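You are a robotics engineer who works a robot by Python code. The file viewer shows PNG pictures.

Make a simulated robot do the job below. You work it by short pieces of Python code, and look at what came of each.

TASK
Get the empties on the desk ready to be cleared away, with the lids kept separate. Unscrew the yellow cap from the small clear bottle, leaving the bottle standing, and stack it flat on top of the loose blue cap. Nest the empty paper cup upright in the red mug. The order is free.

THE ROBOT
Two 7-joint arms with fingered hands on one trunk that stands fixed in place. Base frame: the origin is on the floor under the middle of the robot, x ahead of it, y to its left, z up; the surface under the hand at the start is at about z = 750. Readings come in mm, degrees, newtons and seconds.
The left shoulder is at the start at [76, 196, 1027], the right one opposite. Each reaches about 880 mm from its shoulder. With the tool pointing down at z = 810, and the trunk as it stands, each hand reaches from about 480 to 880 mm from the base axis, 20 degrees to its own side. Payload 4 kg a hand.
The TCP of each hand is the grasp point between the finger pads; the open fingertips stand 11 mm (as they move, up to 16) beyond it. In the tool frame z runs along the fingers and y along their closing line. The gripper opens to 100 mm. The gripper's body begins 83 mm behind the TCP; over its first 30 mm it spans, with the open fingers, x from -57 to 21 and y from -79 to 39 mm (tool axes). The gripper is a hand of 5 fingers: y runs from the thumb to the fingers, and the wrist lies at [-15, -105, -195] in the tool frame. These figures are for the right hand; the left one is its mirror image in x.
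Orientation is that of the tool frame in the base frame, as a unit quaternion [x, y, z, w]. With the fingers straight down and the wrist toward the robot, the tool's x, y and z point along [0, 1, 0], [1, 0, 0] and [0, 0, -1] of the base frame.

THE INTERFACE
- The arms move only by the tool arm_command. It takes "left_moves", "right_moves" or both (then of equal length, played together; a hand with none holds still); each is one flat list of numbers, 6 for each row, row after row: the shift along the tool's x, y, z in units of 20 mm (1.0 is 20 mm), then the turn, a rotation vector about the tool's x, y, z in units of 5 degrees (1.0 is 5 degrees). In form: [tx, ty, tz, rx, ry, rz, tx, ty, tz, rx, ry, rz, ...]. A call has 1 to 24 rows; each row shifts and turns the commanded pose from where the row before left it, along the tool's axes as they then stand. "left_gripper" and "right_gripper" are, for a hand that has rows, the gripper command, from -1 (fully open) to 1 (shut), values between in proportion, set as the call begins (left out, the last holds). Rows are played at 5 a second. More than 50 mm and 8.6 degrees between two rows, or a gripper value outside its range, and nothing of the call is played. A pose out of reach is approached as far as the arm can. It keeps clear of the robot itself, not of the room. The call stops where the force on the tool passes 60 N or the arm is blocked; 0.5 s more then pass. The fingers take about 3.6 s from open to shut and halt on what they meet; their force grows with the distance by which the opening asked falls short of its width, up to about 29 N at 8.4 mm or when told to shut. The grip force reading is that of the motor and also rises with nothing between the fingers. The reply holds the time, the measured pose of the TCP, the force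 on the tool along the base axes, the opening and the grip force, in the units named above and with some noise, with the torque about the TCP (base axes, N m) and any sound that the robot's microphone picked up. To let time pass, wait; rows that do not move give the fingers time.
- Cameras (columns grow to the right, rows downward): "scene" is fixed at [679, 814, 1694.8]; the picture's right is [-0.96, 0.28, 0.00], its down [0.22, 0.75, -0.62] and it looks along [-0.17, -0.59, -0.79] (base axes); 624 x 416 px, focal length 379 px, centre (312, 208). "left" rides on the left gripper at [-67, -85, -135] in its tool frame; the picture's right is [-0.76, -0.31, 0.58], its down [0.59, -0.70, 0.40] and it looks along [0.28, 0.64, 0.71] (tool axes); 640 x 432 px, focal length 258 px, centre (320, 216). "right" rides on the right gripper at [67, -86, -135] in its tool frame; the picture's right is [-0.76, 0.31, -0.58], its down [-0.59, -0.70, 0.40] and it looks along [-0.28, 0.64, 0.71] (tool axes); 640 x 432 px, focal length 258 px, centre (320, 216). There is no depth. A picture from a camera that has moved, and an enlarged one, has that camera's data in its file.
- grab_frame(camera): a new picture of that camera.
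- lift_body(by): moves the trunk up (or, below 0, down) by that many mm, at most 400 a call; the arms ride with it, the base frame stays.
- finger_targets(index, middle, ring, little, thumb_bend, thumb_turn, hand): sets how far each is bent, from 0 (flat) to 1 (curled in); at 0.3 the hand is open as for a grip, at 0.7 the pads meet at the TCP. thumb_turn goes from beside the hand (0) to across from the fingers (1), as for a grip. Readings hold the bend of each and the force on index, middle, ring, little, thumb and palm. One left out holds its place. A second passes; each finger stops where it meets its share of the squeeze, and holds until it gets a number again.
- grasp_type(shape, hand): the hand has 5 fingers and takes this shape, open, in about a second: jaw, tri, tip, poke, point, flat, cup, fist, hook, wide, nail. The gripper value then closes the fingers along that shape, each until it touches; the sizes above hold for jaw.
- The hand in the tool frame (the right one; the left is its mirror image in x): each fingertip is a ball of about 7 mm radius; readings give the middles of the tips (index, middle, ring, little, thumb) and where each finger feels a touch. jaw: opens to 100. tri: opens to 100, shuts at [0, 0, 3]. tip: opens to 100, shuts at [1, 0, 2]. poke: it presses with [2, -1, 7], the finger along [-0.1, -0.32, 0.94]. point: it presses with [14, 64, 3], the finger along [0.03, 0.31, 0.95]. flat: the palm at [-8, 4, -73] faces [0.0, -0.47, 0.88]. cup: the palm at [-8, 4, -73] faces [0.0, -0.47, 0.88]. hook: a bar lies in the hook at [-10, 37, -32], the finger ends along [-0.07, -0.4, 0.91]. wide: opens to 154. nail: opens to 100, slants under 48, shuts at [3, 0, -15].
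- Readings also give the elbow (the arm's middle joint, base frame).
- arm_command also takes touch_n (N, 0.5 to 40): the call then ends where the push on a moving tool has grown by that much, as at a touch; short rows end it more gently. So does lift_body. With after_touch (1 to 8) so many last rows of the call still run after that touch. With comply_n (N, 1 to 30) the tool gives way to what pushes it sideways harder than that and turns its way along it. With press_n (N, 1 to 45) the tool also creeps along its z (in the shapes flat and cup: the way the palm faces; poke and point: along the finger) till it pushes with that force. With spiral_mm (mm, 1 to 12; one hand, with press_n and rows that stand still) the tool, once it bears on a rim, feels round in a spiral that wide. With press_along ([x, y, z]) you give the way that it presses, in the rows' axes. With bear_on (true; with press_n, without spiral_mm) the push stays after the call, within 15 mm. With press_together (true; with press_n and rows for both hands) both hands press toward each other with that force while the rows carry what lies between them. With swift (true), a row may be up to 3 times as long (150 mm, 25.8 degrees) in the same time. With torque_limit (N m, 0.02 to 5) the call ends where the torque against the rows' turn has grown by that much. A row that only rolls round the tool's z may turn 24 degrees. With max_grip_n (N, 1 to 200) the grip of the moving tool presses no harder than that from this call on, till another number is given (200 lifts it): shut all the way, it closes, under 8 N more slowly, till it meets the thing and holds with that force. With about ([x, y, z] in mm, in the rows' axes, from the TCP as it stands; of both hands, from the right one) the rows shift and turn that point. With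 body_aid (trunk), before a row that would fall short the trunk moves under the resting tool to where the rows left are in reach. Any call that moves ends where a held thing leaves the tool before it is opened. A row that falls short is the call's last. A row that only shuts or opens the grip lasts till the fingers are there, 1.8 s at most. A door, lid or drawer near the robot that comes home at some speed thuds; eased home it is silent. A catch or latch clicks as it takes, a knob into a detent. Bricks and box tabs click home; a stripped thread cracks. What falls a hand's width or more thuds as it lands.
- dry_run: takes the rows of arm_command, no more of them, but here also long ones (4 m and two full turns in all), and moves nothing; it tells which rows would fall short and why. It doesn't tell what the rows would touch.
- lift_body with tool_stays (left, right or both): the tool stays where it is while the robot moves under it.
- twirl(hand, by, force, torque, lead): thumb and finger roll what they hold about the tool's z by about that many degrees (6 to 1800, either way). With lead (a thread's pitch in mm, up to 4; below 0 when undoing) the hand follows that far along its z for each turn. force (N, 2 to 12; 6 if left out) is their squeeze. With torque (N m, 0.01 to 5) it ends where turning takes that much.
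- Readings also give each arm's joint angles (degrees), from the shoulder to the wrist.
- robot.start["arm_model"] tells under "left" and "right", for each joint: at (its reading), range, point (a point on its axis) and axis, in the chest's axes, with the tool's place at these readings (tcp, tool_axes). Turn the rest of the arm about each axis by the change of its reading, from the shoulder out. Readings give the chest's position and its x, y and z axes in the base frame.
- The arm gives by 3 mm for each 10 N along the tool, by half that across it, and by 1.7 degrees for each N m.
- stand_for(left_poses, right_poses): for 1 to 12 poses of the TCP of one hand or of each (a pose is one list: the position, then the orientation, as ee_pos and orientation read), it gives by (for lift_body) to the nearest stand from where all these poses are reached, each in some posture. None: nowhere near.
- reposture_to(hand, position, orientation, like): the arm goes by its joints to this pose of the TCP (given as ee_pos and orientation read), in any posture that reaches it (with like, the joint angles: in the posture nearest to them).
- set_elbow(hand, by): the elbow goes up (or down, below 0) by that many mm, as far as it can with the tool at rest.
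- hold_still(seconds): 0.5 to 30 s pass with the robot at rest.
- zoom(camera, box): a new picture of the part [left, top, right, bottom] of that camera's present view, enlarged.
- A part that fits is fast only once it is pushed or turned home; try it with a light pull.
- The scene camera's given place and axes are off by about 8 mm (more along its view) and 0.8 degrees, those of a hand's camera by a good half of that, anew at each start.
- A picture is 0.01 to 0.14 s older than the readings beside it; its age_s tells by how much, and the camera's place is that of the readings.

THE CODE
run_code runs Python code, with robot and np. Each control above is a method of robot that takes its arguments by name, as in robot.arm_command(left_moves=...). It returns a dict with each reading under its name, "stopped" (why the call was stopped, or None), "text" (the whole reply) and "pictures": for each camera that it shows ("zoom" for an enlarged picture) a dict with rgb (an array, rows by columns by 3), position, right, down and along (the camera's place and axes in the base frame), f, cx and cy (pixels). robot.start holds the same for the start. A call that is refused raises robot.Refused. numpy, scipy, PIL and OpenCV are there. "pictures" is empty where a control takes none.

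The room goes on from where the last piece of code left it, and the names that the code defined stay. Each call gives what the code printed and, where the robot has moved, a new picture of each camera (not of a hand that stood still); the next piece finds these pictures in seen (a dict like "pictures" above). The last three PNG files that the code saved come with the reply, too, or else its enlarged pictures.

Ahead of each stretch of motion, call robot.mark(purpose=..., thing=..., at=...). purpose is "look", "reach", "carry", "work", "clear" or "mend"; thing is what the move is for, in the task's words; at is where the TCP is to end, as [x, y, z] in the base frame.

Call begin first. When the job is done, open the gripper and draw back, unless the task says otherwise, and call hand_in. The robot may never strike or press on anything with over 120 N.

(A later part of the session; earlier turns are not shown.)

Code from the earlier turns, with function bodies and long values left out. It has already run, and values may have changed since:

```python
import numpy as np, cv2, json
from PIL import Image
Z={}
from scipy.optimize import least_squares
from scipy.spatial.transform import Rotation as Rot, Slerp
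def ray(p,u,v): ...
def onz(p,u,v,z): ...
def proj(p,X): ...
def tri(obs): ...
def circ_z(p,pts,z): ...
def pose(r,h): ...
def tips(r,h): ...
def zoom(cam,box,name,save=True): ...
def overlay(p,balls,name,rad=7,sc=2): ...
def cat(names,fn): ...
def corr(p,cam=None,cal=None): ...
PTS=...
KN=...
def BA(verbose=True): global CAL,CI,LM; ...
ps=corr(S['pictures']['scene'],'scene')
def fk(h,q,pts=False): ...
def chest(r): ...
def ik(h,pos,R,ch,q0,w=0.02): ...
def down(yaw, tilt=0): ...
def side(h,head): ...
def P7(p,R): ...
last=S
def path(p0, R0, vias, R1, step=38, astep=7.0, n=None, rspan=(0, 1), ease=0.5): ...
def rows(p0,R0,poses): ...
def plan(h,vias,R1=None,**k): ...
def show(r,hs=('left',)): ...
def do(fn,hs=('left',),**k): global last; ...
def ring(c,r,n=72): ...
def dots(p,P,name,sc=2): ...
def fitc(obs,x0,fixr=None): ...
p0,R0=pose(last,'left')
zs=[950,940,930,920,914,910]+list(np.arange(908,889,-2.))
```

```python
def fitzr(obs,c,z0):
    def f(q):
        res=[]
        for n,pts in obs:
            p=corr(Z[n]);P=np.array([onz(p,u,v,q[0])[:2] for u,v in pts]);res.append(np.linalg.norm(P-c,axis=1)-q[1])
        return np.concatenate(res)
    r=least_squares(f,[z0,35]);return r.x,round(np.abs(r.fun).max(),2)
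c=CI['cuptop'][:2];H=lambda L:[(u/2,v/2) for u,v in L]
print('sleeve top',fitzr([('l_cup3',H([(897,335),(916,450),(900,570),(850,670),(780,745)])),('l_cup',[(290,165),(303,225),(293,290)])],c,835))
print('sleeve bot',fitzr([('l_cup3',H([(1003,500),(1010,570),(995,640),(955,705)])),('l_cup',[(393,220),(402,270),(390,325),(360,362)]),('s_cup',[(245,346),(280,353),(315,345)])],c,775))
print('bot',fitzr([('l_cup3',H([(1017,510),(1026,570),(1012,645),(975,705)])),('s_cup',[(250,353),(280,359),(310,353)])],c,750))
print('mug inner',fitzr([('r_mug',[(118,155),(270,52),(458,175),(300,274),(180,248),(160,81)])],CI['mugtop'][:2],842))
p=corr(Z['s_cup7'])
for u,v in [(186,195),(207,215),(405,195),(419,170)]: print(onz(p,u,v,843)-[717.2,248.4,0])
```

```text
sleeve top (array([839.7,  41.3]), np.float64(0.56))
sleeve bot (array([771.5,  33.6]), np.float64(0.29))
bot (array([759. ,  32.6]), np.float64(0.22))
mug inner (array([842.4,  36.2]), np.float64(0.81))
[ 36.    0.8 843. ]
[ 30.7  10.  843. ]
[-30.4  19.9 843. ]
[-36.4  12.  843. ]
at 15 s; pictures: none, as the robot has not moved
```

```python
pb=corr(Z['s_bottle'])
def axis_zr(p,u,v,c):
    o,d=ray(p,u,v);t=((np.array(c)-o[:2])@d[:2])/(d[:2]@d[:2]);X=o+t*d;e=X[:2]-c
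    return round(X[2],1),round(float((d[0]*e[1]-d[1]*e[0])/np.linalg.norm(d[:2])),1)
B=np.array([459.5,-13])
for uv in [(260,75),(316,75),(259,95),(317,95),(250,135),(328,135),(238,165),(341,165),(236,200),(343,200),(238,255),(342,255),(241,300),(340,300),(241,320),(340,320)]: print(uv,axis_zr(pb,*uv,B))
print('label top',fitc([('s_bottle',[(245,227),(265,239),(290,243),(318,237),(338,220)]),('r_bottle',[(182,428),(230,381),(290,343),(335,328),(380,324),(430,337),(470,368)])],[459,-13,860,32],32.3))
for uv in [(267,95),(270,130),(255,91),(90,120)]:
    o,d=ray(ps,*uv);print(uv,o+d*(-220-o[1])/d[1])
p=zoom('scene',[200,70,365,180],'s_div')
```

```text
(260, 75) (np.float64(961.3), 15.4)
(316, 75) (np.float64(960.9), -16.0)
(259, 95) (np.float64(946.7), 16.2)
(317, 95) (np.float64(946.4), -16.6)
(250, 135) (np.float64(917.0), 22.0)
(328, 135) (np.float64(916.5), -23.1)
(238, 165) (np.float64(894.1), 29.6)
(341, 165) (np.float64(893.4), -30.9)
(236, 200) (np.float64(866.0), 31.6)
(343, 200) (np.float64(865.2), -32.5)
(238, 255) (np.float64(819.4), 31.7)
(342, 255) (np.float64(818.5), -32.5)
(241, 300) (np.float64(778.9), 31.0)
(340, 300) (np.float64(778.1), -31.8)
(241, 320) (np.float64(760.3), 31.5)
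(340, 320) (np.float64(759.4), -32.0)
label top (array([462.2,  -6.7, 867.8,  32.5]), np.float64(1.6148073617598797))
(267, 95) [ 538.  -220.   952.7]
(270, 130) [ 540.7 -220.   808.1]
(255, 91) [ 574.6 -220.   974.7]
(90, 120) [1068.3 -220.   969.2]
at 15 s; pictures: s_div.png
```

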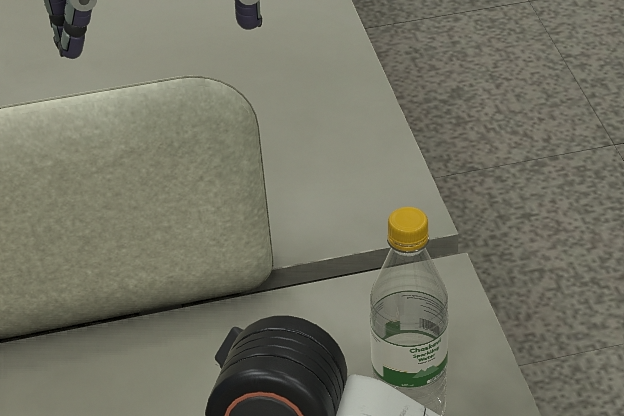

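```python
B=np.array([460.5,-10.])
def spheres(h):
    s=1 if h=='right' else -1
    L=[(6,56,0,9),(-11,57,4,9),(-28,58,0,9),(-43,54,-21,9),(0,-58,3,9),(0,-56,-30,12),(0,-40,-65,20),(5,58,-40,12),(-30,58,-40,12),(5,40,-85,20),(-40,35,-85,20),(-15,0,-110,42),(-15,-45,-130,42),(-15,-70,-160,50),(-15,-105,-195,55),(67,-86,-135,25),(-15,-110,-250,55)]
    return np.array([(s*a,b,c,d) for a,b,c,d in L],float)
def clear(h,ps,obs):
    sp=spheres(h);out={}
    for i,(p,R) in enumerate(ps):
        W=p+R.apply(sp[:,:3])
        for k,f in obs.items():
            d=(f(W)-sp[:,3]);j=d.argmin()
            if k not in out or d[j]<out[k][0]: out[k]=(round(float(d[j])),i,int(j))
    return out
def cyl(c,r,zt): return lambda W:np.hypot(np.maximum(np.linalg.norm(W[:,:2]-c,axis=1)-r,0),np.maximum(W[:,2]-zt,0))
def box(lo,hi): return lambda W:np.linalg.norm(np.maximum(np.maximum(np.array(lo)-W,W-np.array(hi)),0),axis=1)
OBS={'bottle':cyl(B,33,900),'neck':cyl(B,20,970),'cup':cyl([717,248],46,915),'div':box([535,-240,700],[1100,-195,980]),'desk':box([347,-1500,700],[1100,1000,750])}
Rr=side('right',80);zr=Rr.apply([0,0,1])
gR=np.r_[B,850]+8*zr; preR=gR-75*zr
pr,R0r=pose(last,'right');pl,R0l=pose(last,'left')
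N=22
psR=path(pr,R0r,[[455,-140,1110],preR-70*zr+[0,0,10],preR],Rr,n=N,rspan=(0,0.85))
psL=path(pl,R0l,[[pl[0],pl[1],1020],[600,190,1050],[B[0],B[1]+10,1060],[B[0],B[1],1015]],down(-60),n=N,rspan=(0.15,0.95))
print(clear('right',psR,OBS),clear('left',psL,OBS))
ch=chest(last);ql=np.array(last['left_joint angles']);qr=np.array(last['right_joint angles'])
for (a,Ra),(b,Rb) in zip(psL,psR):
    ql,el,Pl=ik('left',a,Ra,ch,ql);qr,er,Pr=ik('right',b,Rb,ch,qr)
    def body(h,p,R,P):
        sp=spheres(h);W=np.c_[p+R.apply(sp[:,:3]),sp[:,3]]
        return np.vstack([W]+[np.r_[P[3]+(P[5]-P[3])*t,55] for t in np.linspace(0,1,6)])
    A=body('left',a,Ra,Pl);Bb=body('right',b,Rb,Pr)
    d=(np.linalg.norm(A[:,None,:3]-Bb[None,:,:3],axis=2)-A[:,None,3]-Bb[None,:,3]).min()
    print(a,b,round(d),qr,round(el),round(er))
mL=rows(pl,R0l,psL);mR=rows(pr,R0r,psR)
print(np.linalg.norm(np.reshape(mR,(-1,2,3)),axis=2).max(0)*[20,5],np.linalg.norm(np.reshape(mL,(-1,2,3)),axis=2).max(0)*[20,5])
print(robot.dry_run(left_moves=mL+[0,0,2.7,0,0,0],right_moves=mR+[0,0,75/20,0,0,0])['text'])
```

```text
{'bottle': (43, 21, 1), 'neck': (56, 21, 1), 'cup': (317, 0, 0), 'div': (26, 13, 8), 'desk': (35, 21, 13)} {'bottle': (105, 21, 1), 'neck': (47, 21, 1), 'cup': (2, 0, 4), 'div': (138, 21, 0), 'desk': (151, 0, 1)}
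[718.4 248.5 913.7] [ 617.5   -8.1 1166.3] 183 [131.7  16.3 -79.   70.5  82.2 -95.5  54.6] 0 0
[717.9 248.3 927.1] [ 607.6  -16.1 1162.6] 185 [135.5  20.7 -85.4  76.   88.7 -89.8  58.5] 0 0
[716.4 247.6 944.2] [ 595.   -26.3 1157.5] 184 [134.3  25.4 -83.6  82.4  89.  -88.5  62.6] 0 0
[713.1 245.9 964.8] [ 579.8  -38.6 1150.8] 186 [132.5  31.  -81.1  89.7  89.  -86.9  67.1] 0 0
[706.4 242.6 988.3] [ 562.1  -52.9 1142. ] 195 [129.8  37.3 -77.9  97.6  88.9 -84.7  72. ] 0 0
[ 694.6  236.8 1010.6] [ 543.8  -67.6 1131.6] 210 [126.2  43.7 -74.3 105.2  88.7 -82.   76.4] 0 0
[ 677.1  228.1 1027.4] [ 526.   -81.8 1119.8] 226 [121.8  50.1 -70.3 112.4  88.5 -78.7  80.3] 0 0
[ 655.3  217.3 1036. ] [ 508.9  -95.4 1106.4] 240 [116.3  56.5 -65.9 119.   88.1 -74.7  83.6] 0 0
[ 633.6  203.9 1040.9] [ 492.8 -108.1 1091. ] 253 [109.3  62.9 -60.9 125.2  87.5 -69.7  86.3] 0 0
[ 613.3  188.1 1044.8] [ 478.  -119.5 1073.3] 264 [100.2  69.4 -55.  130.8  86.7 -63.1  88.2] 0 0
[ 594.4  170.7 1048. ] [ 465.4 -129.1 1053.2] 274 [ 87.4  76.  -47.3 135.6  85.3 -54.7  89.6] 0 0
[ 576.5  152.  1050.4] [ 455.4 -136.5 1030.8] 263 [ 66.8  82.  -34.  139.5  82.8 -44.   90.8] 0 0
[ 559.5  132.5 1052.4] [ 448.7 -141.  1006.5] 246 [ 54.1  90.  -32.4 142.1  77.4 -27.8  95. ] 0 0
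[ 543.3  112.3 1054. ] [ 445.6 -142.5  981.1] 227 [ 68.3  93.  -57.5 143.3  62.5 -15.8 106.3] 0 0
[ 527.7   91.5 1055.2] [ 443.9 -142.   955.5] 211 [ 92.1  92.9 -91.  143.1  25.8  -8.5 138.2] 0 0
[ 512.4   70.5 1055.4] [ 442.6 -139.3  930. ] 198 [ 141.2   93.9 -147.   142.4  -11.8   -7.5  172. ] 0 5
[ 497.4   49.5 1054. ] [ 442.  -133.5  905. ] 188 [ 138.1   93.8 -147.   142.7  -11.    -8.2  172. ] 0 24
[ 483.4   29.4 1050.2] [ 442.2 -123.8  882.7] 180 [ 135.5   91.5 -147.   142.9  -10.4  -10.   172. ] 0 39
[ 472.5   12.9 1043.7] [ 443.5 -111.1  866.5] 172 [ -4.6  53.6  -7.3 136.2  66.5  -9.9  72. ] 0 0
[ 465.     0.5 1034.6] [445.3 -97.4 856.7] 162 [ -3.   48.7  -9.3 135.5  64.2 -12.9  70.5] 0 0
[ 461.3   -6.9 1024.1] [447.3 -85.2 851.9] 150 [ -1.9  44.2 -10.2 135.2  62.2 -16.1  69.4] 0 0
[ 460.5  -10.  1015. ] [448.9 -76.  850. ] 140 [ -1.1  41.  -10.7 135.   60.5 -18.5  69. ] 0 0
[25.7  5.7] [26.  4.]
every row is in reach
left fingertips at the last pose, as now bent (base frame): [[476.0, -55.0, 959.0], [487.0, -39.0, 958.0], [471.0, 17.0, 1011.0], [480.0, 21.0, 1019.0], [437.0, 31.0, 959.0]]
right fingertips at the last pose, as now bent (base frame): [[516.0, -11.0, 858.0], [518.0, -7.0, 841.0], [518.0, -11.0, 824.0], [510.0, -31.0, 809.0], [405.0, 12.0, 852.0]]
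at 15 s; pictures: scene
```

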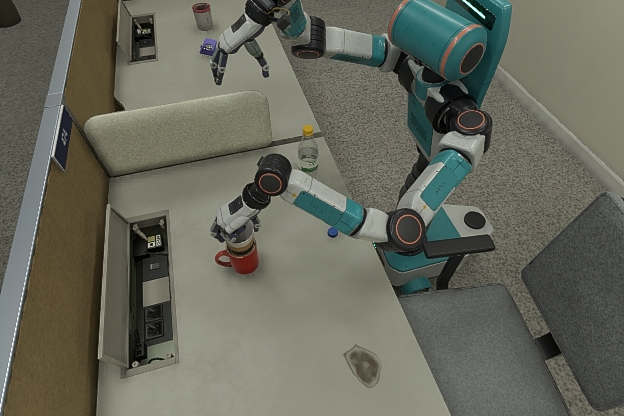

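```python
robot.mark(purpose="clear",thing="paper cup",at=[718,248,965])
r=do(robot.arm_command,left_moves=[0]*6+plan('left',[[718,248.4,965]],down(0),step=22),left_gripper=-1)
p=zoom('left',[275,200,475,335],'l_cup8')
p=zoom('scene',[180,195,300,275],'s_cup8')
```

```text
t 17.6 stopped None chest [55.8, 0.1, 1030.8]
left {'ee_pos': [718.6, 247.3, 965.5], 'orientation': [0.707, 0.707, -0.001, -0.001], 'contact_force': [0.4, -0.3, -0.1], 'wrist_torque': [-0.01, 0.0, -0.01], 'grip_width': 100.0, 'finger_force': 0.1, 'shape': 'tri', 'bend': [0.3, 0.3, 0.94, 0.96, 0.27, 0.97], 'finger forces': [0.1, 0.1, 0.0, 0.1, 0.0, 0.0], 'fingertips': [[-8.7, 56.1, 0.0], [8.8, 56.5, 4.3], [24.1, -16.2, -40.4], [32.7, -15.6, -48.6], [0.0, -58.5, 3.5]], 'joint angles': [90.1, 35.0, -45.4, 75.7, 51.1, -91.1, 25.0], 'elbow': [367.6, 379.0, 996.4]}
{"left joints allow a turn about the tool's z of": [70.0, -100.0]}
at 18 s; pictures: scene, left, l_cup8.png, s_cup8.png
```

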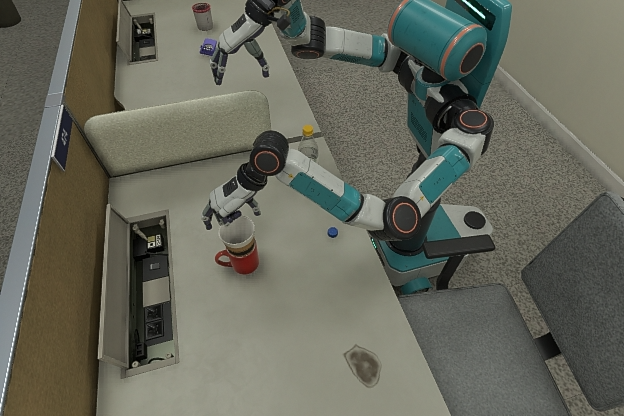

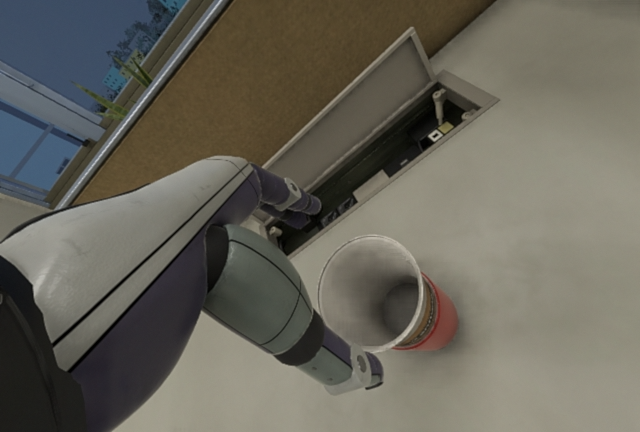

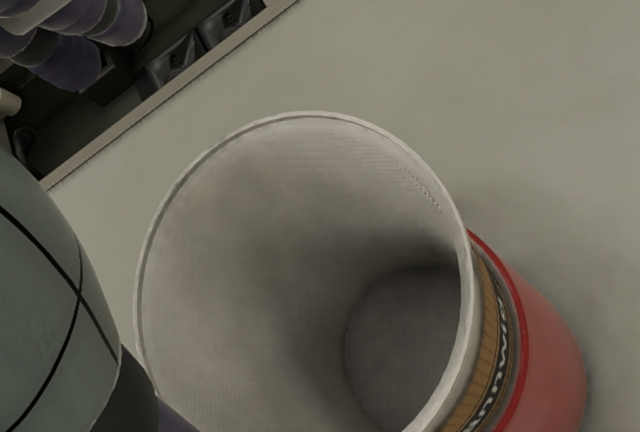

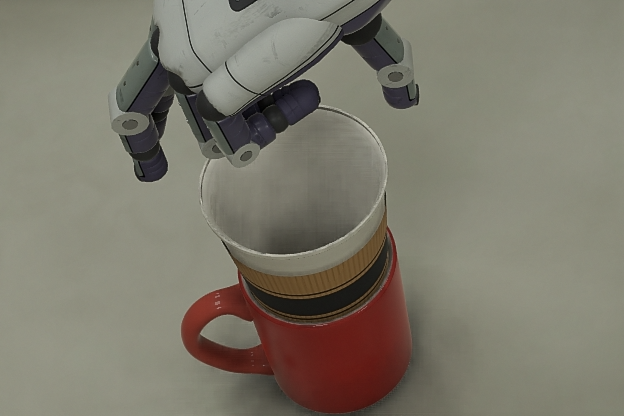

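```python
print('cup top',fitc([('l_cup8',[(133,305),(160,205),(230,135),(305,111),(385,130),(445,185),(474,275),(465,350)]),('s_cup8',[(200,195),(215,235),(245,252),(280,257),(330,246),(372,210),(387,165),(370,125),(330,106)])],[717,248,910,45]))
Rr=side('right',84);zr=Rr.apply([0,0,1])
gR=np.r_[B,850]+8*zr; preR=gR-70*zr
pr,R0r=pose(last,'right');pl,R0l=pose(last,'left')
N=16
psR=path(pr,R0r,[[445,-125,1110],preR-50*zr+[0,0,10],preR],Rr,n=N,rspan=(0,0.88))
psL=path(pl,R0l,[[690,230,1040],[B[0]+10,B[1]+30,1075],[B[0],B[1],1015]],down(-60),n=N,rspan=(0.05,0.95))
print(clear('right',psR,OBS),clear('left',psL,OBS))
mL=rows(pl,R0l,psL);mR=rows(pr,R0r,psR)
print(np.linalg.norm(np.reshape(mR,(-1,2,3)),axis=2).max(0)*[20,5],np.linalg.norm(np.reshape(mL,(-1,2,3)),axis=2).max(0)*[20,5])
print(robot.dry_run(left_moves=mL+[0,0,2.7,0,0,0],right_moves=mR+[0,0,70/20,0,0,0])['text'])
```

```text
cup top (array([717.4, 248.5, 916.2,  44.8]), np.float64(1.5192673180792085))
{'bottle': (39, 15, 1), 'neck': (52, 15, 1), 'cup': (318, 0, 0), 'div': (27, 9, 8), 'desk': (32, 15, 14)} {'bottle': (105, 15, 1), 'neck': (47, 15, 1), 'cup': (49, 0, 1), 'div': (138, 15, 0), 'desk': (213, 0, 1)}
[33.8  7.6] [30.3  4.9]
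every row is in reach
left fingertips at the last pose, as now bent (base frame): [[480.0, -62.0, 960.0], [496.0, -53.0, 956.0], [473.0, 17.0, 1002.0], [480.0, 22.0, 1010.0], [430.0, 43.0, 958.0]]
right fingertips at the last pose, as now bent (base frame): [[516.0, -7.0, 858.0], [518.0, -3.0, 841.0], [518.0, -7.0, 824.0], [512.0, -28.0, 809.0], [404.0, 8.0, 852.0]]
at 18 s; pictures: scene
```

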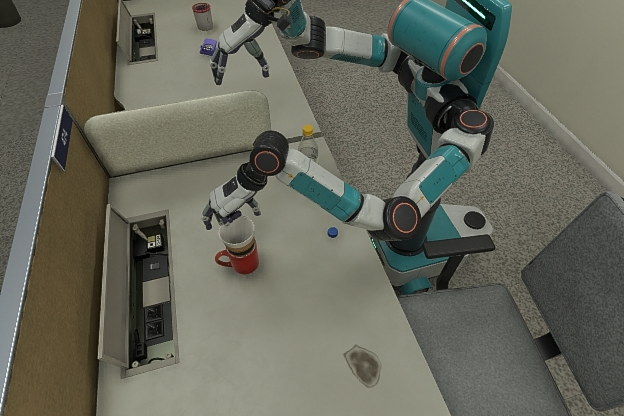

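```python
psR=path(pr,R0r,[[430,-115,1110],preR-45*zr+[-5,0,10],preR],Rr,n=N,rspan=(0,0.88))
print(clear('right',psR,OBS))
mR=rows(pr,R0r,psR)
t=robot.dry_run(left_moves=mL,right_moves=mR)['text'];print(t[:60])
assert t.startswith('every row')
robot.mark(purpose="reach",thing="small clear bottle and its yellow cap",at=[float(round(a)) for a in gR])
r=do(robot.arm_command,hs=('left','right'),left_moves=mL,right_moves=mR)
St2=last
def zoom_at(cam,X,w,name,save=True,pic=None):
    p=corr(pic or robot.grab_frame(camera=cam)['pictures'][cam],cam);u,v=proj(p,np.array(X,float))[0];Hh,W=p['rgb'].shape[:2];h=w*Hh/W
    l=np.clip(u-w/2,0,W-w);t=np.clip(v-h/2,0,Hh-h)
    return zoom(cam,[l,t,l+w,t+h],name,save)
zoom_at('left',[*B,955],120,'l_cap1');zoom_at('right',[*B,955],130,'r_cap1');zoom_at('scene',[*B,920],160,'s_cap1');
```

```text
{'bottle': (39, 15, 1), 'neck': (52, 15, 1), 'cup': (318, 0, 0), 'div': (37, 13, 9), 'desk': (32, 15, 14)}
right hand would fall short: row 10 (row 10: joint 4 at its 
Traceback (most recent call last):
  File "code25", line 6, in <module>
    assert t.startswith('every row')
           ~~~~~~~~~~~~^^^^^^^^^^^^^
AssertionError
at 18 s; pictures: scene
```

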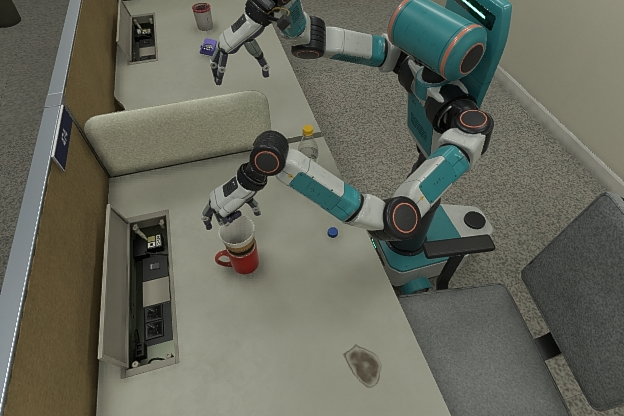

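```python
for hd,v1,bk in [(84,[445,-125,1110],50),(88,[460,-105,1110],35),(88,[455,-110,1120],40),(90,[455,-105,1120],35)]:
    Rr=side('right',hd);zr=Rr.apply([0,0,1]);gR=np.r_[B,850]+8*zr; preR=gR-70*zr
    psR=path(pr,R0r,[v1,preR-bk*zr+[0,0,10],preR],Rr,n=N,rspan=(0,0.88))
    mR=rows(pr,R0r,psR)
    print(hd,clear('right',psR,OBS),min(np.linalg.norm(p+R.apply([-15,-105,-195])-[75,-196,1027]) for p,R in psR))
    print(robot.dry_run(left_moves=mL+[0,0,2.7,0,0,0],right_moves=mR+[0,0,70/20,0,0,0])['text'][:70])
```

```text
84 {'bottle': (39, 15, 1), 'neck': (52, 15, 1), 'cup': (318, 0, 0), 'div': (27, 9, 8), 'desk': (32, 15, 14)} 273.3859410155387
every row is in reach
left fingertips at the last pose, as now bent (b
88 {'bottle': (39, 15, 1), 'neck': (52, 15, 1), 'cup': (317, 0, 0), 'div': (20, 11, 9), 'desk': (30, 15, 14)} 290.10706233294746
every row is in reach
left fingertips at the last pose, as now bent (b
88 {'bottle': (39, 15, 1), 'neck': (52, 15, 1), 'cup': (318, 0, 0), 'div': (21, 11, 9), 'desk': (30, 15, 14)} 289.2630092699306
every row is in reach
left fingertips at the last pose, as now bent (b
90 {'bottle': (39, 15, 1), 'neck': (52, 15, 1), 'cup': (318, 0, 0), 'div': (17, 12, 9), 'desk': (30, 15, 16)} 295.1887673162387
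every row is in reach
left fingertips at the last pose, as now bent (b
at 18 s; pictures: scene
```

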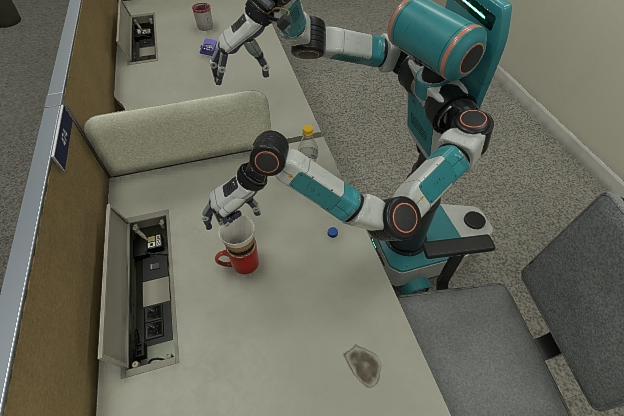

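```python
Rr=side('right',85);zr=Rr.apply([0,0,1]);gR=np.r_[B,850]+8*zr; preR=gR-65*zr
psR=path(pr,R0r,[[448,-112,1110],preR-38*zr+[0,0,10],preR],Rr,n=N,rspan=(0,0.88))
mR=rows(pr,R0r,psR);c_=clear('right',psR,OBS);print(c_)
t=robot.dry_run(left_moves=mL,right_moves=mR)['text'];print(t[:60])
assert t.startswith('every row') and c_['div'][0]>=25
robot.mark(purpose="reach",thing="small clear bottle and its yellow cap",at=[float(round(a)) for a in gR])
r=do(robot.arm_command,hs=('left','right'),left_moves=mL,right_moves=mR)
St2=last
def zoom_at(cam,X,w,name,save=True,pic=None):
    p=corr(pic or robot.grab_frame(camera=cam)['pictures'][cam],cam);u,v=proj(p,np.array(X,float))[0];Hh,W=p['rgb'].shape[:2];h=w*Hh/W
    l=np.clip(u-w/2,0,W-w);t=np.clip(v-h/2,0,Hh-h)
    return zoom(cam,[l,t,l+w,t+h],name,save)
zoom_at('left',[*B,955],120,'l_cap1');zoom_at('right',[*B,955],130,'r_cap1');zoom_at('scene',[*B,920],160,'s_cap1');
```

```text
{'bottle': (36, 15, 1), 'neck': (49, 15, 1), 'cup': (317, 0, 0), 'div': (31, 12, 9), 'desk': (31, 15, 14)}
every row is in reach
left fingertips at the last pose, as n
t 22.0 stopped None chest [55.5, 0.0, 1030.7]
left {'ee_pos': [461.6, -8.6, 1013.9], 'orientation': [0.966, 0.257, 0.0, 0.0], 'contact_force': [0.8, -0.6, 0.3], 'wrist_torque': [0.0, -0.01, -0.02], 'grip_width': 100.0, 'finger_force': 0.0, 'shape': 'tri', 'bend': [0.3, 0.3, 0.94, 0.96, 0.27, 0.97], 'finger forces': [0.0, 0.0, 0.0, 0.0, 0.0, 0.1], 'fingertips': [[-8.7, 56.1, 0.0], [8.8, 56.5, 4.3], [24.1, -16.2, -40.4], [32.7, -15.6, -48.6], [0.0, -58.5, 3.5]], 'joint angles': [93.1, 27.1, -46.5, 115.4, 84.7, -95.3, 22.8], 'elbow': [390.6, 334.3, 1006.3]}
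right {'ee_pos': [453.9, -65.7, 852.0], 'orientation': [0.52, 0.48, 0.52, -0.479], 'contact_force': [0.8, -0.9, -0.1], 'wrist_torque': [0.01, 0.01, 0.0], 'grip_width': 99.9, 'finger_force': 0.0, 'shape': 'jaw', 'bend': [0.3, 0.3, 0.3, 0.3, 0.3, 0.98], 'finger forces': [0.0, 0.1, 0.0, 0.0, 0.1, 0.0], 'fingertips': [[5.8, 55.1, 0.3], [-11.2, 57.6, 4.4], [-28.1, 57.7, -0.4], [-43.0, 53.3, -21.5], [-0.9, -58.1, 3.2]], 'joint angles': [1.9, 33.1, -6.9, 132.0, 76.6, -30.1, 51.6], 'elbow': [60.5, -380.1, 736.2]}
{"left joints allow a turn about the tool's z of": [170.0, -180.0], "right joints allow a turn about the tool's z of": [180.0, 0.0]}
at 22 s; pictures: scene, right, left, l_cap1.png, r_cap1.png, s_cap1.png
```

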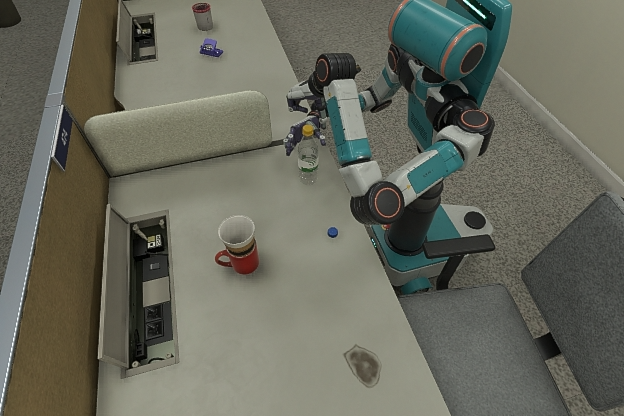

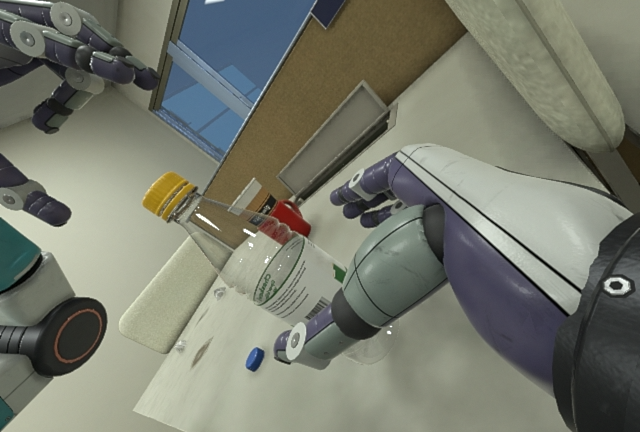

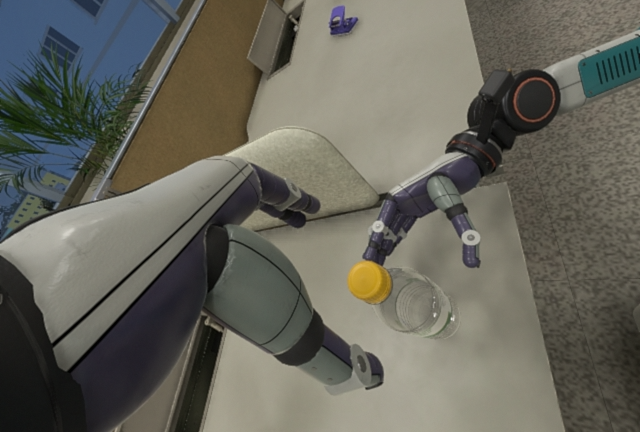

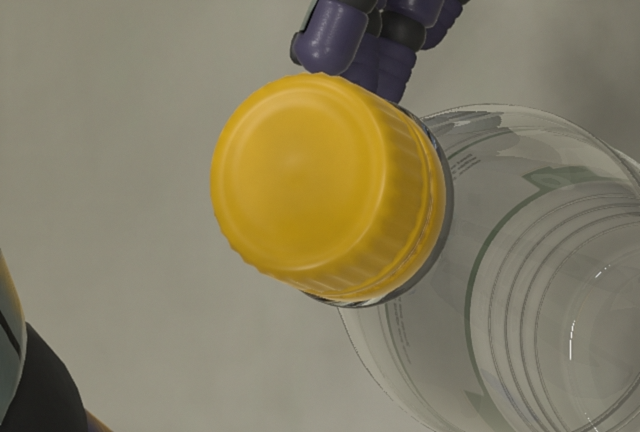

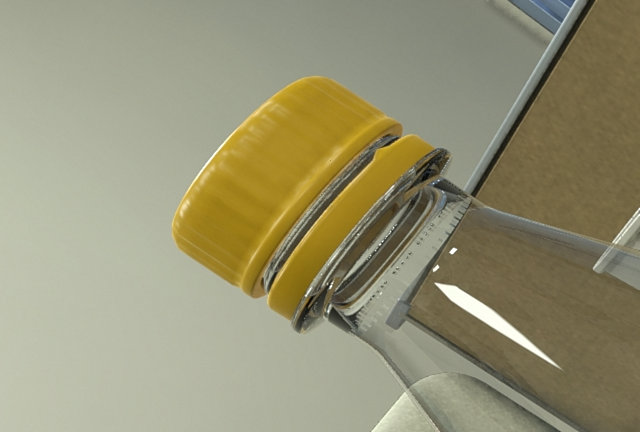

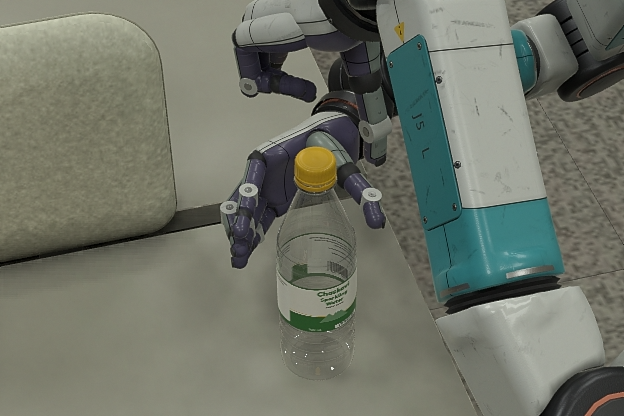

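```python
tl2,tr2=tips(St2,'left'),tips(St2,'right')
zoom_at('right',[449,221,757],70,'r_blue',False);zoom_at('scene',[*B,955],60,'s_cap2',False)
zoom_at('right',tl2[4],120,'r_lt',False);zoom_at('right',(tl2[0]+tl2[1])/2,120,'r_lf',False)
zoom_at('left',tr2[4],70,'l_rt',False);zoom_at('left',tr2[0],70,'l_rf',False)
def cat(names,fn):
    Image.fromarray(np.hstack([np.pad(Z[n]['rgb'],((0,432-Z[n]['rgb'].shape[0]),(0,640-Z[n]['rgb'].shape[1]),(0,0))) for n in names])).save(fn+'.png')
cat(['r_blue','s_cap2'],'o1');cat(['r_lt','r_lf'],'o2');cat(['l_rt','l_rf'],'o3')
for n,X in [('r_blue',LM['blue']),('r_lt',tl2[4]),('r_lf',tl2[:2]),('l_rt',tr2[4]),('l_rf',tr2[0])]: print(n,proj(corr(Z[n]),X))
```

```text
r_blue [[309.2 205.6]]
r_lt [[314.7 218.7]]
r_lf [[253.7 194.3]
 [382.6 241.7]]
l_rt [[326.8 221.1]]
l_rf [[324.  220.7]]
at 22 s; pictures: o1.png, o2.png, o3.png
```

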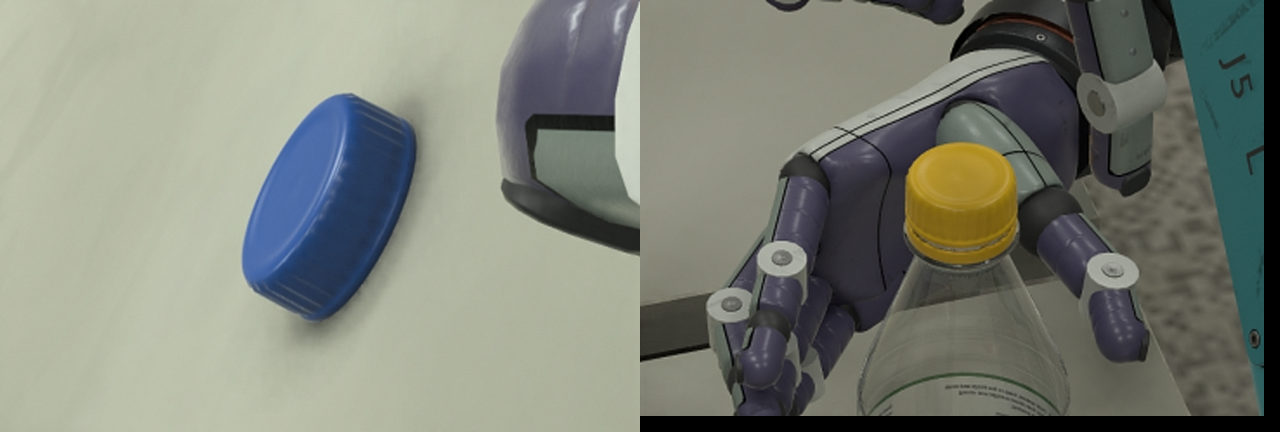

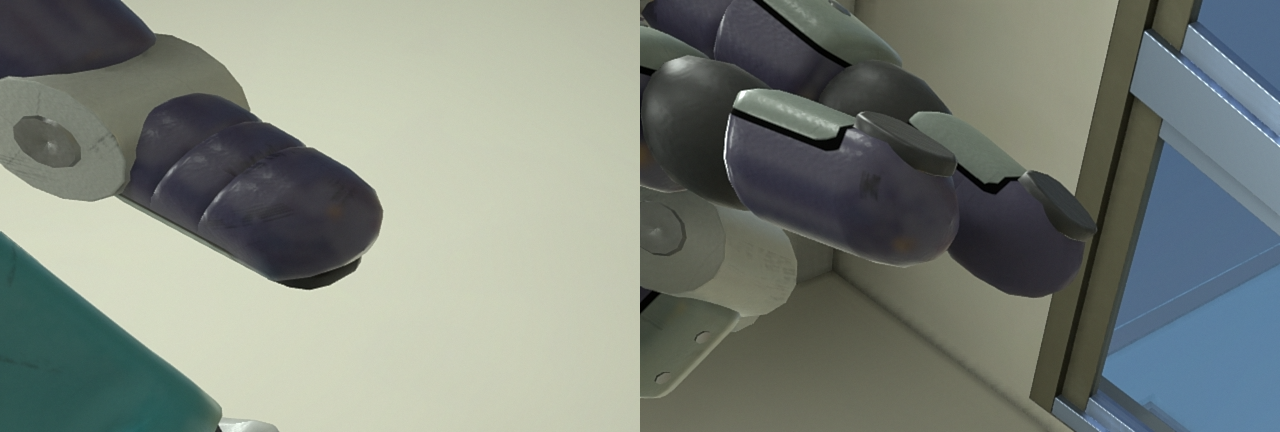

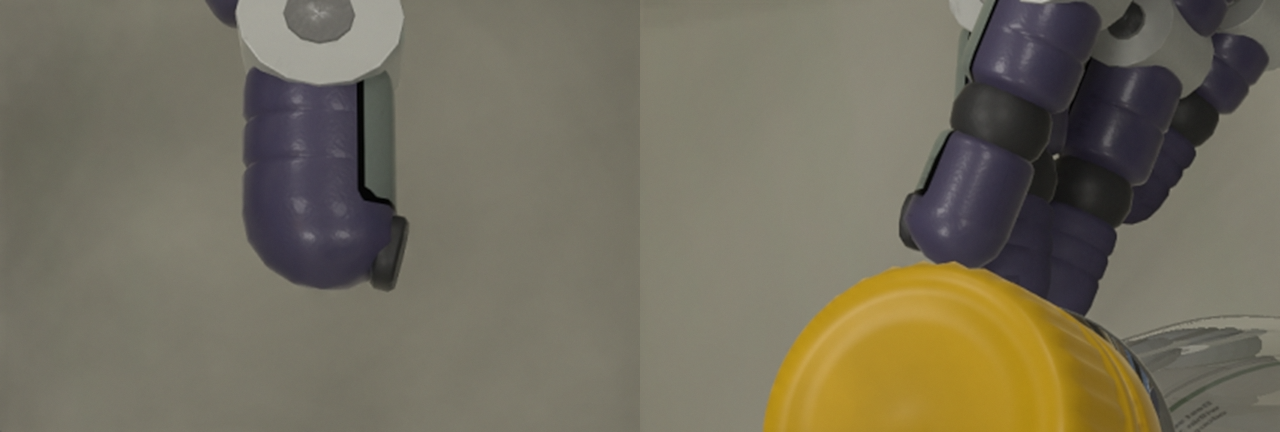

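```python
KN+=[('r_lt',319,215,tl2[4],0.8),('r_lf',896-640,200,tl2[0],0.8),('r_lf',1027-640,238,tl2[1],0.8),('l_rt',322,213,tr2[4],0.8),('l_rf',960-640,218,tr2[0],0.8),('s_cap2',1119-640,337,tr2[4],0.8)]
PTS['blue'].append(('r_blue',294,184))
PTS['ycap']=[('l_cap1',293,165),('s_cap2',960-640,171),('r_cap1',243,149)]
BA()
c=LM['ycap'][:2]
for uv in [(175,230),(314,76),(250,293),(398,126),(275,312),(414,135),(300,330),(447,152)]: print(uv,axis_zr(corr(Z['r_cap1']),*uv,c))
c=LM['blue'][:2]
for uv in [(245,277),(346,94),(310,321),(409,123)]: print(uv,axis_zr(corr(Z['r_blue']),*uv,c))
```

```text
{'scene': array([-6.4,  5. , -2.3, -0.3, -0.1, -0.3]), 'left': array([-1.8, -1.3,  2.8,  0.3, -0.4,  0.4]), 'right': array([-3.6,  4.6, -3.9, -0.4,  0. ,  0. ])}
A [917.   -9.2 748.5] [1.3 1.3 1.7]
B [917.4 473.8 749.6] [1.4 0.7 1.4]
C [1050.6  473.9  749.7] [1.7 0.8 1.5]
D [1048.6   -9.1  749.1] [2.8 1.6 2.8]
h1 [1022.1   25.5  737.5] [1.5 1.3 1.8]
h2 [943.5  27.1 735. ] [1.3 1.2 1.7]
h3 [1022.3  445.3  739. ] [1.6 0.8 1.5]
h4 [943.7 444.9 739.8] [1.4 0.7 1.4]
blue [449.6 222.  763.8] [0.7 0.7 0.8]
ycap [459.  -15.  967.4] [0.5 0.7 0.7]
mugtop [716.7 248.4 842.5  39.8] [0.7 0.5 1.  0.2]
mugbot [717.1 248.6 751.4  38.1] [0.8 0.7 1.4 0.5]
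cuptop [619.7 569.6 861.5  45.2] [0.7 0.6 1.1 0.3]
res right [-1.2  1.5 -1.  -1.1  0.1  0.1]
res ('blue', 'l_blue') [1.5 0.2 0.1]
(175, 230) (np.float64(967.2), 13.7)
(314, 76) (np.float64(967.0), -14.2)
(250, 293) (np.float64(954.9), 15.4)
(398, 126) (np.float64(954.4), -15.1)
(275, 312) (np.float64(950.9), 15.8)
(414, 135) (np.float64(952.0), -15.4)
(300, 330) (np.float64(946.9), 16.1)
(447, 152) (np.float64(947.1), -16.1)
(245, 277) (np.float64(764.5), 13.7)
(346, 94) (np.float64(763.3), -15.6)
(310, 321) (np.float64(751.1), 15.1)
(409, 123) (np.float64(750.8), -16.2)
at 22 s; pictures: none, as the robot has not moved
```

```python
B=LM['ycap'][:2].copy();gR=np.r_[B,850]+7*zr
robot.mark(purpose="reach",thing="small clear bottle",at=[float(round(a)) for a in gR])
r=do(robot.arm_command,hs=('right',),right_moves=plan('right',[gR],Rr,step=18),right_gripper=-0.62)
pR,RR=pose(last,'right');print('bottle in tool',RR.inv().apply(np.r_[B,850]-pR))
zoom_at('left',[*B,850],170,'l_b1');zoom_at('scene',[*B,870],130,'s_b1');
```

```text
t 23.8 stopped None chest [55.6, 0.0, 1030.7]
right {'ee_pos': [461.0, -9.1, 850.8], 'orientation': [0.522, 0.478, 0.521, -0.477], 'contact_force': [-0.2, -0.3, 0.1], 'wrist_torque': [-0.04, 0.01, -0.05], 'grip_width': 80.9, 'finger_force': 0.2, 'shape': 'jaw', 'bend': [0.37, 0.38, 0.38, 0.38, 0.38, 0.99], 'finger forces': [0.0, 0.0, 0.1, 0.0, 0.0, 0.1], 'fingertips': [[6.7, 46.3, 2.0], [-11.4, 46.8, 4.4], [-26.5, 47.4, 0.8], [-43.0, 46.5, -17.1], [-0.4, -48.0, 2.9]], 'joint angles': [5.6, 23.1, -13.7, 132.2, 59.5, -34.1, 59.4], 'elbow': [76.3, -323.0, 706.7]}
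{"right joints allow a turn about the tool's z of": [120.0, -10.0]}
bottle in tool [-0.8 -1.5 -6. ]
at 24 s; pictures: scene, right, l_b1.png, s_b1.png
```

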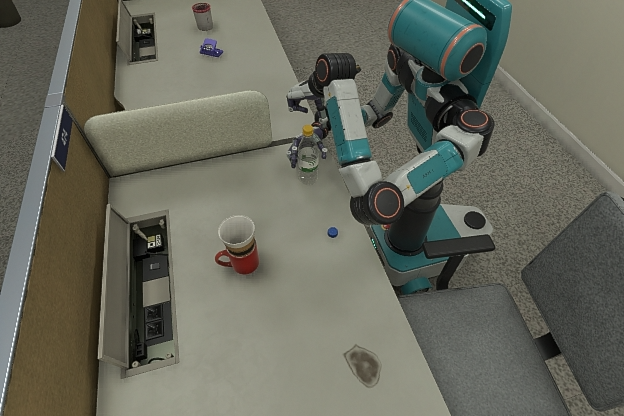

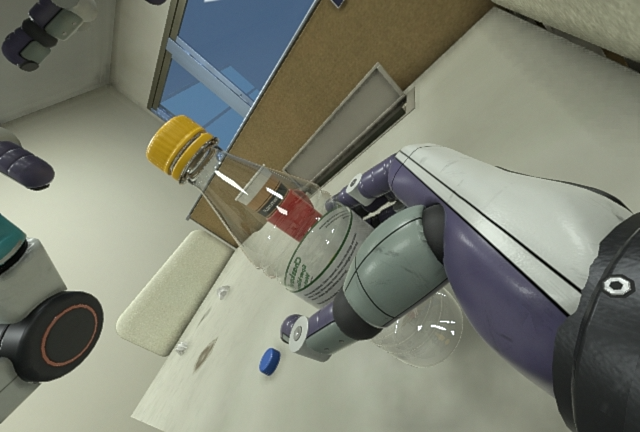

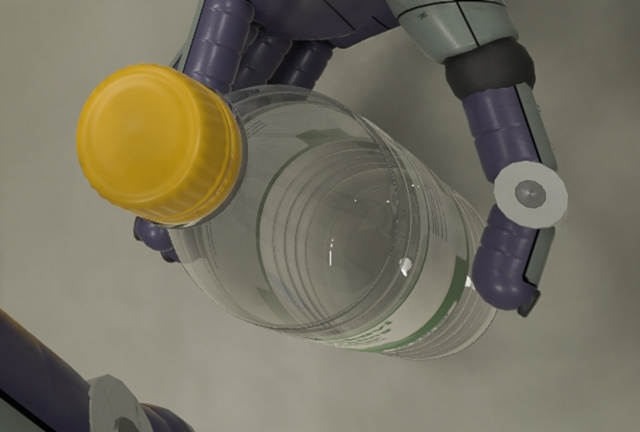

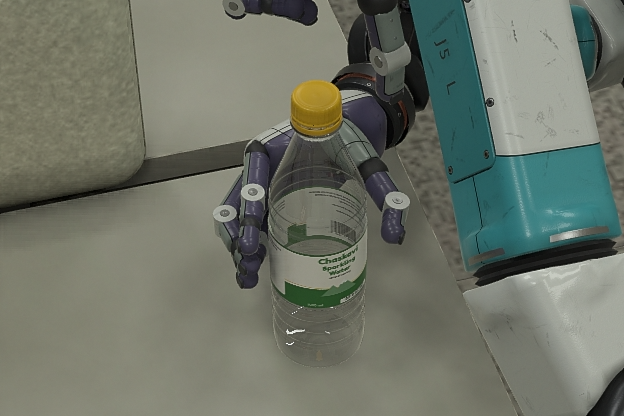

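```python
r=do(robot.arm_command,hs=('right',),right_moves=[0]*6,right_gripper=1,max_grip_n=14)
zoom_at('left',[*B,850],170,'l_b2');zoom_at('scene',[*B,870],130,'s_b2');zoom_at('right',[*B,958],130,'r_cap2');
for n in ['l_b2','s_b2','r_cap2']: print(n,proj(corr(Z[n]),LM['ycap']))
```

```text
t 25.9 stopped None chest [55.7, 0.0, 1030.7]
right {'ee_pos': [461.5, -8.9, 851.2], 'orientation': [0.522, 0.478, 0.522, -0.476], 'contact_force': [0.0, 0.8, 0.9], 'mean force': [0.14, -0.07, 0.03], 'wrist_torque': [-0.01, -0.01, 0.01], 'grip_width': 52.1, 'finger_force': 14.0, 'shape': 'jaw', 'bend': [0.49, 0.5, 0.49, 0.5, 0.49, 0.99], 'finger forces': [8.3, 4.0, 2.3, 0.3, 14.7, 0.0], 'fingertips': [[5.7, 34.5, 4.2], [-11.1, 32.0, 3.7], [-28.2, 33.2, -0.6], [-42.0, 33.5, -12.9], [2.3, -36.8, 2.7]], 'touch': [[5.8, 29.4, -0.7], [-10.7, 27.4, 0.2], [-27.4, 28.2, -0.1], [-43.5, 26.6, -15.9], [1.1, -32.9, 0.7]], 'joint angles': [5.7, 23.0, -13.6, 132.2, 59.3, -34.2, 59.5], 'elbow': [76.3, -323.0, 706.7]}
{"right joints allow a turn about the tool's z of": [120.0, -10.0]}
l_b2 [[135.1 127.5]]
s_b2 [[315.4  92.4]]
r_cap2 [[245.6 160.7]]
at 26 s; pictures: scene, right, l_b2.png, s_b2.png, r_cap2.png
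```

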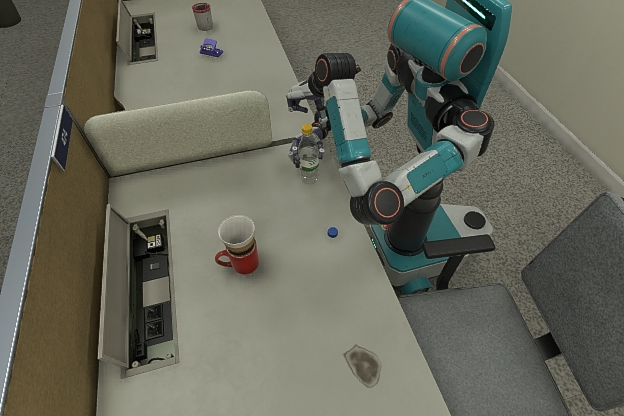

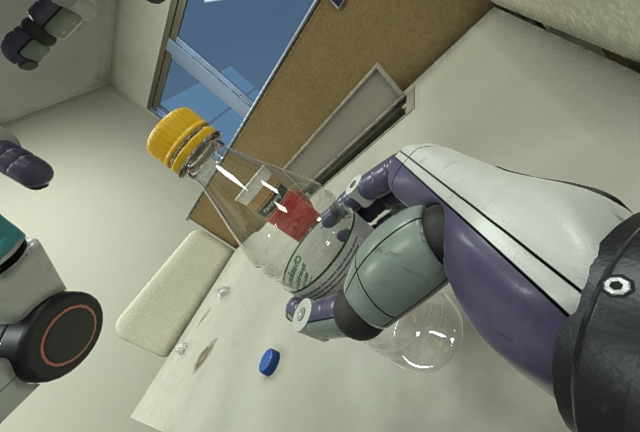

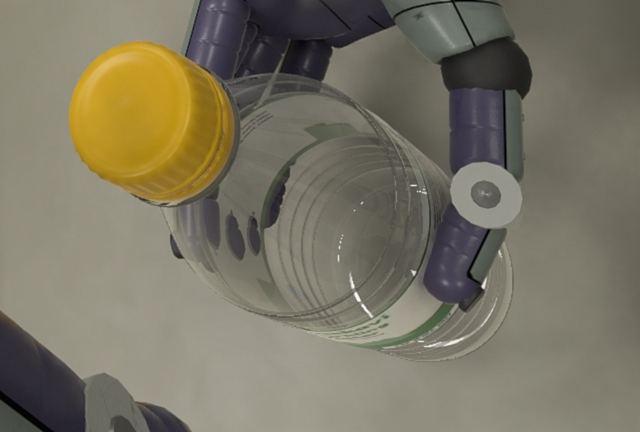

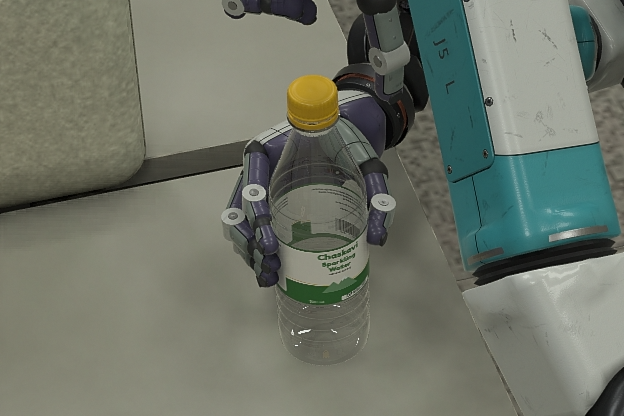

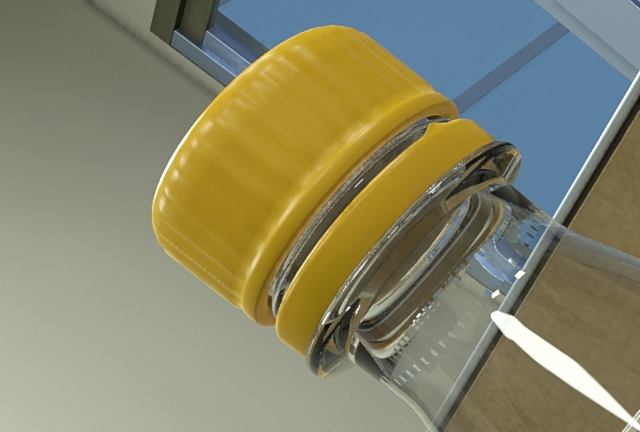

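```python
def bis(p,a,b):
    o,d1=ray(p,*a);_,d2=ray(p,*b);return proj(p,o+100*(d1+d2))[0]
pc=corr(Z['r_cap2']);m=bis(pc,(155,231),(325,25));print(m)
Y,e=tri([(corr(Z['l_b2']),126.5,105),(corr(Z['s_b2']),312,87),(pc,*m)]);print(Y,e)
for uv in [(155,231),(325,25),(255,322),(452,101),(315,374),(516,146)]: print(uv,axis_zr(pc,*uv,Y[:2]))
print('bottom before',fitc([('l_b1',[(400,358),(440,357),(470,342),(492,320)]),('s_b1',[(278,342),(295,360),(320,367),(345,360),(362,340)])],[459,-15,756,31]))
print('bottom after',fitc([('l_b2',[(415,359),(450,359),(482,342),(505,310),(513,275)]),('s_b2',[(282,339),(299,357),(324,363),(349,356),(366,336)])],[459,-15,756,31]))
robot.mark(purpose="reach",thing="yellow cap",at=[float(round(Y[0])),float(round(Y[1])),965])
r=do(robot.grasp_type,shape='tip',hand='left')
zoom_at('scene',[*B,1020],130,'s_b3');
```

```text
[240.8 127.1]
[459.9 -18.8 969.1] [np.float64(0.6272516046717611), np.float64(0.31574309314444815), np.float64(0.5867658517215235)]
(155, 231) (np.float64(968.6), 14.7)
(325, 25) (np.float64(968.7), -13.5)
(255, 322) (np.float64(955.9), 16.5)
(452, 101) (np.float64(954.7), -15.5)
(315, 374) (np.float64(948.2), 17.4)
(516, 146) (np.float64(946.9), -16.0)
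bottom before (array([459. , -11.8, 752.9,  29.3]), np.float64(1.201122278749665))
bottom after (array([455.6, -12.5, 755.8,  30.1]), np.float64(0.5183857473963123))
t 26.8 stopped None chest [55.6, 0.7, 1031.0]
left {'ee_pos': [460.7, -9.6, 1014.4], 'orientation': [0.967, 0.256, 0.0, 0.0], 'contact_force': [0.4, 0.1, 0.2], 'wrist_torque': [0.0, 0.05, 0.01], 'grip_width': 100.0, 'finger_force': 0.0, 'shape': 'tip', 'bend': [0.3, 0.9, 0.94, 0.96, 0.28, 0.97], 'finger forces': [0.0, 0.0, 0.1, 0.0, 0.0, 0.0], 'fingertips': [[-0.5, 55.8, -0.6], [8.7, -10.9, -29.1], [24.1, -16.2, -40.4], [32.7, -15.6, -48.6], [-0.5, -57.9, 3.1]], 'joint angles': [93.1, 27.0, -46.6, 115.4, 84.8, -95.4, 22.9], 'elbow': [391.6, 329.3, 1005.1]}
at 27 s; pictures: scene, s_b3.png
```

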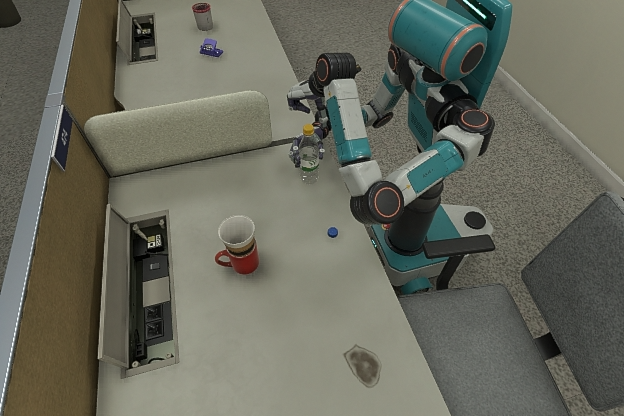

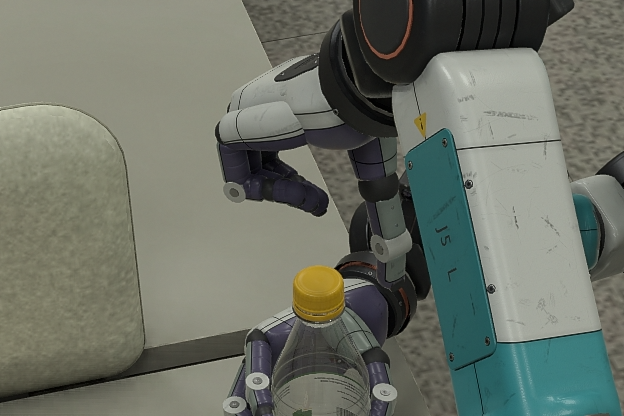

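```python
ax=np.array([0.019,-0.015,1]);ax/=np.linalg.norm(ax)
Rl=Rot.from_rotvec(np.cross([0,0,1],ax))*down(-60)
gL=Y-2.8*ax+Rl.apply([0.5,0.7,0])
r=do(robot.arm_command,left_moves=plan('left',[gL+[0,0,25],gL],Rl,n=8),left_gripper=0.12,max_grip_n=200)
pL,RL=pose(last,'left');print('cap top in tool',RL.inv().apply(Y-pL))
zoom_at('left',Y,170,'l_c3');zoom_at('right',Y-[0,0,5],200,'r_c3');zoom_at('scene',Y,70,'s_c3');
```

```text
t 28.9 stopped None chest [56.2, -0.9, 1030.4]
left {'ee_pos': [459.1, -18.6, 966.4], 'orientation': [0.966, 0.26, -0.009, -0.011], 'contact_force': [-0.5, -1.4, 0.6], 'wrist_torque': [-0.01, 0.0, 0.01], 'grip_width': 43.5, 'finger_force': 0.0, 'shape': 'tip', 'bend': [0.52, 0.91, 0.93, 0.95, 0.53, 1.0], 'finger forces': [0.0, 0.0, 0.1, 0.0, 0.0, 0.0], 'fingertips': [[0.0, 29.1, 3.9], [8.8, -11.8, -31.8], [23.5, -16.6, -39.7], [33.2, -14.7, -48.1], [-1.0, -29.8, 3.2]], 'joint angles': [88.3, 27.3, -49.9, 118.2, 80.6, -93.0, 23.9], 'elbow': [389.3, 333.6, 977.0]}
{"left joints allow a turn about the tool's z of": [180.0, -170.0]}
cap top in tool [ 0.6  0.5 -2.7]
at 29 s; pictures: scene, left, l_c3.png, r_c3.png, s_c3.png
```

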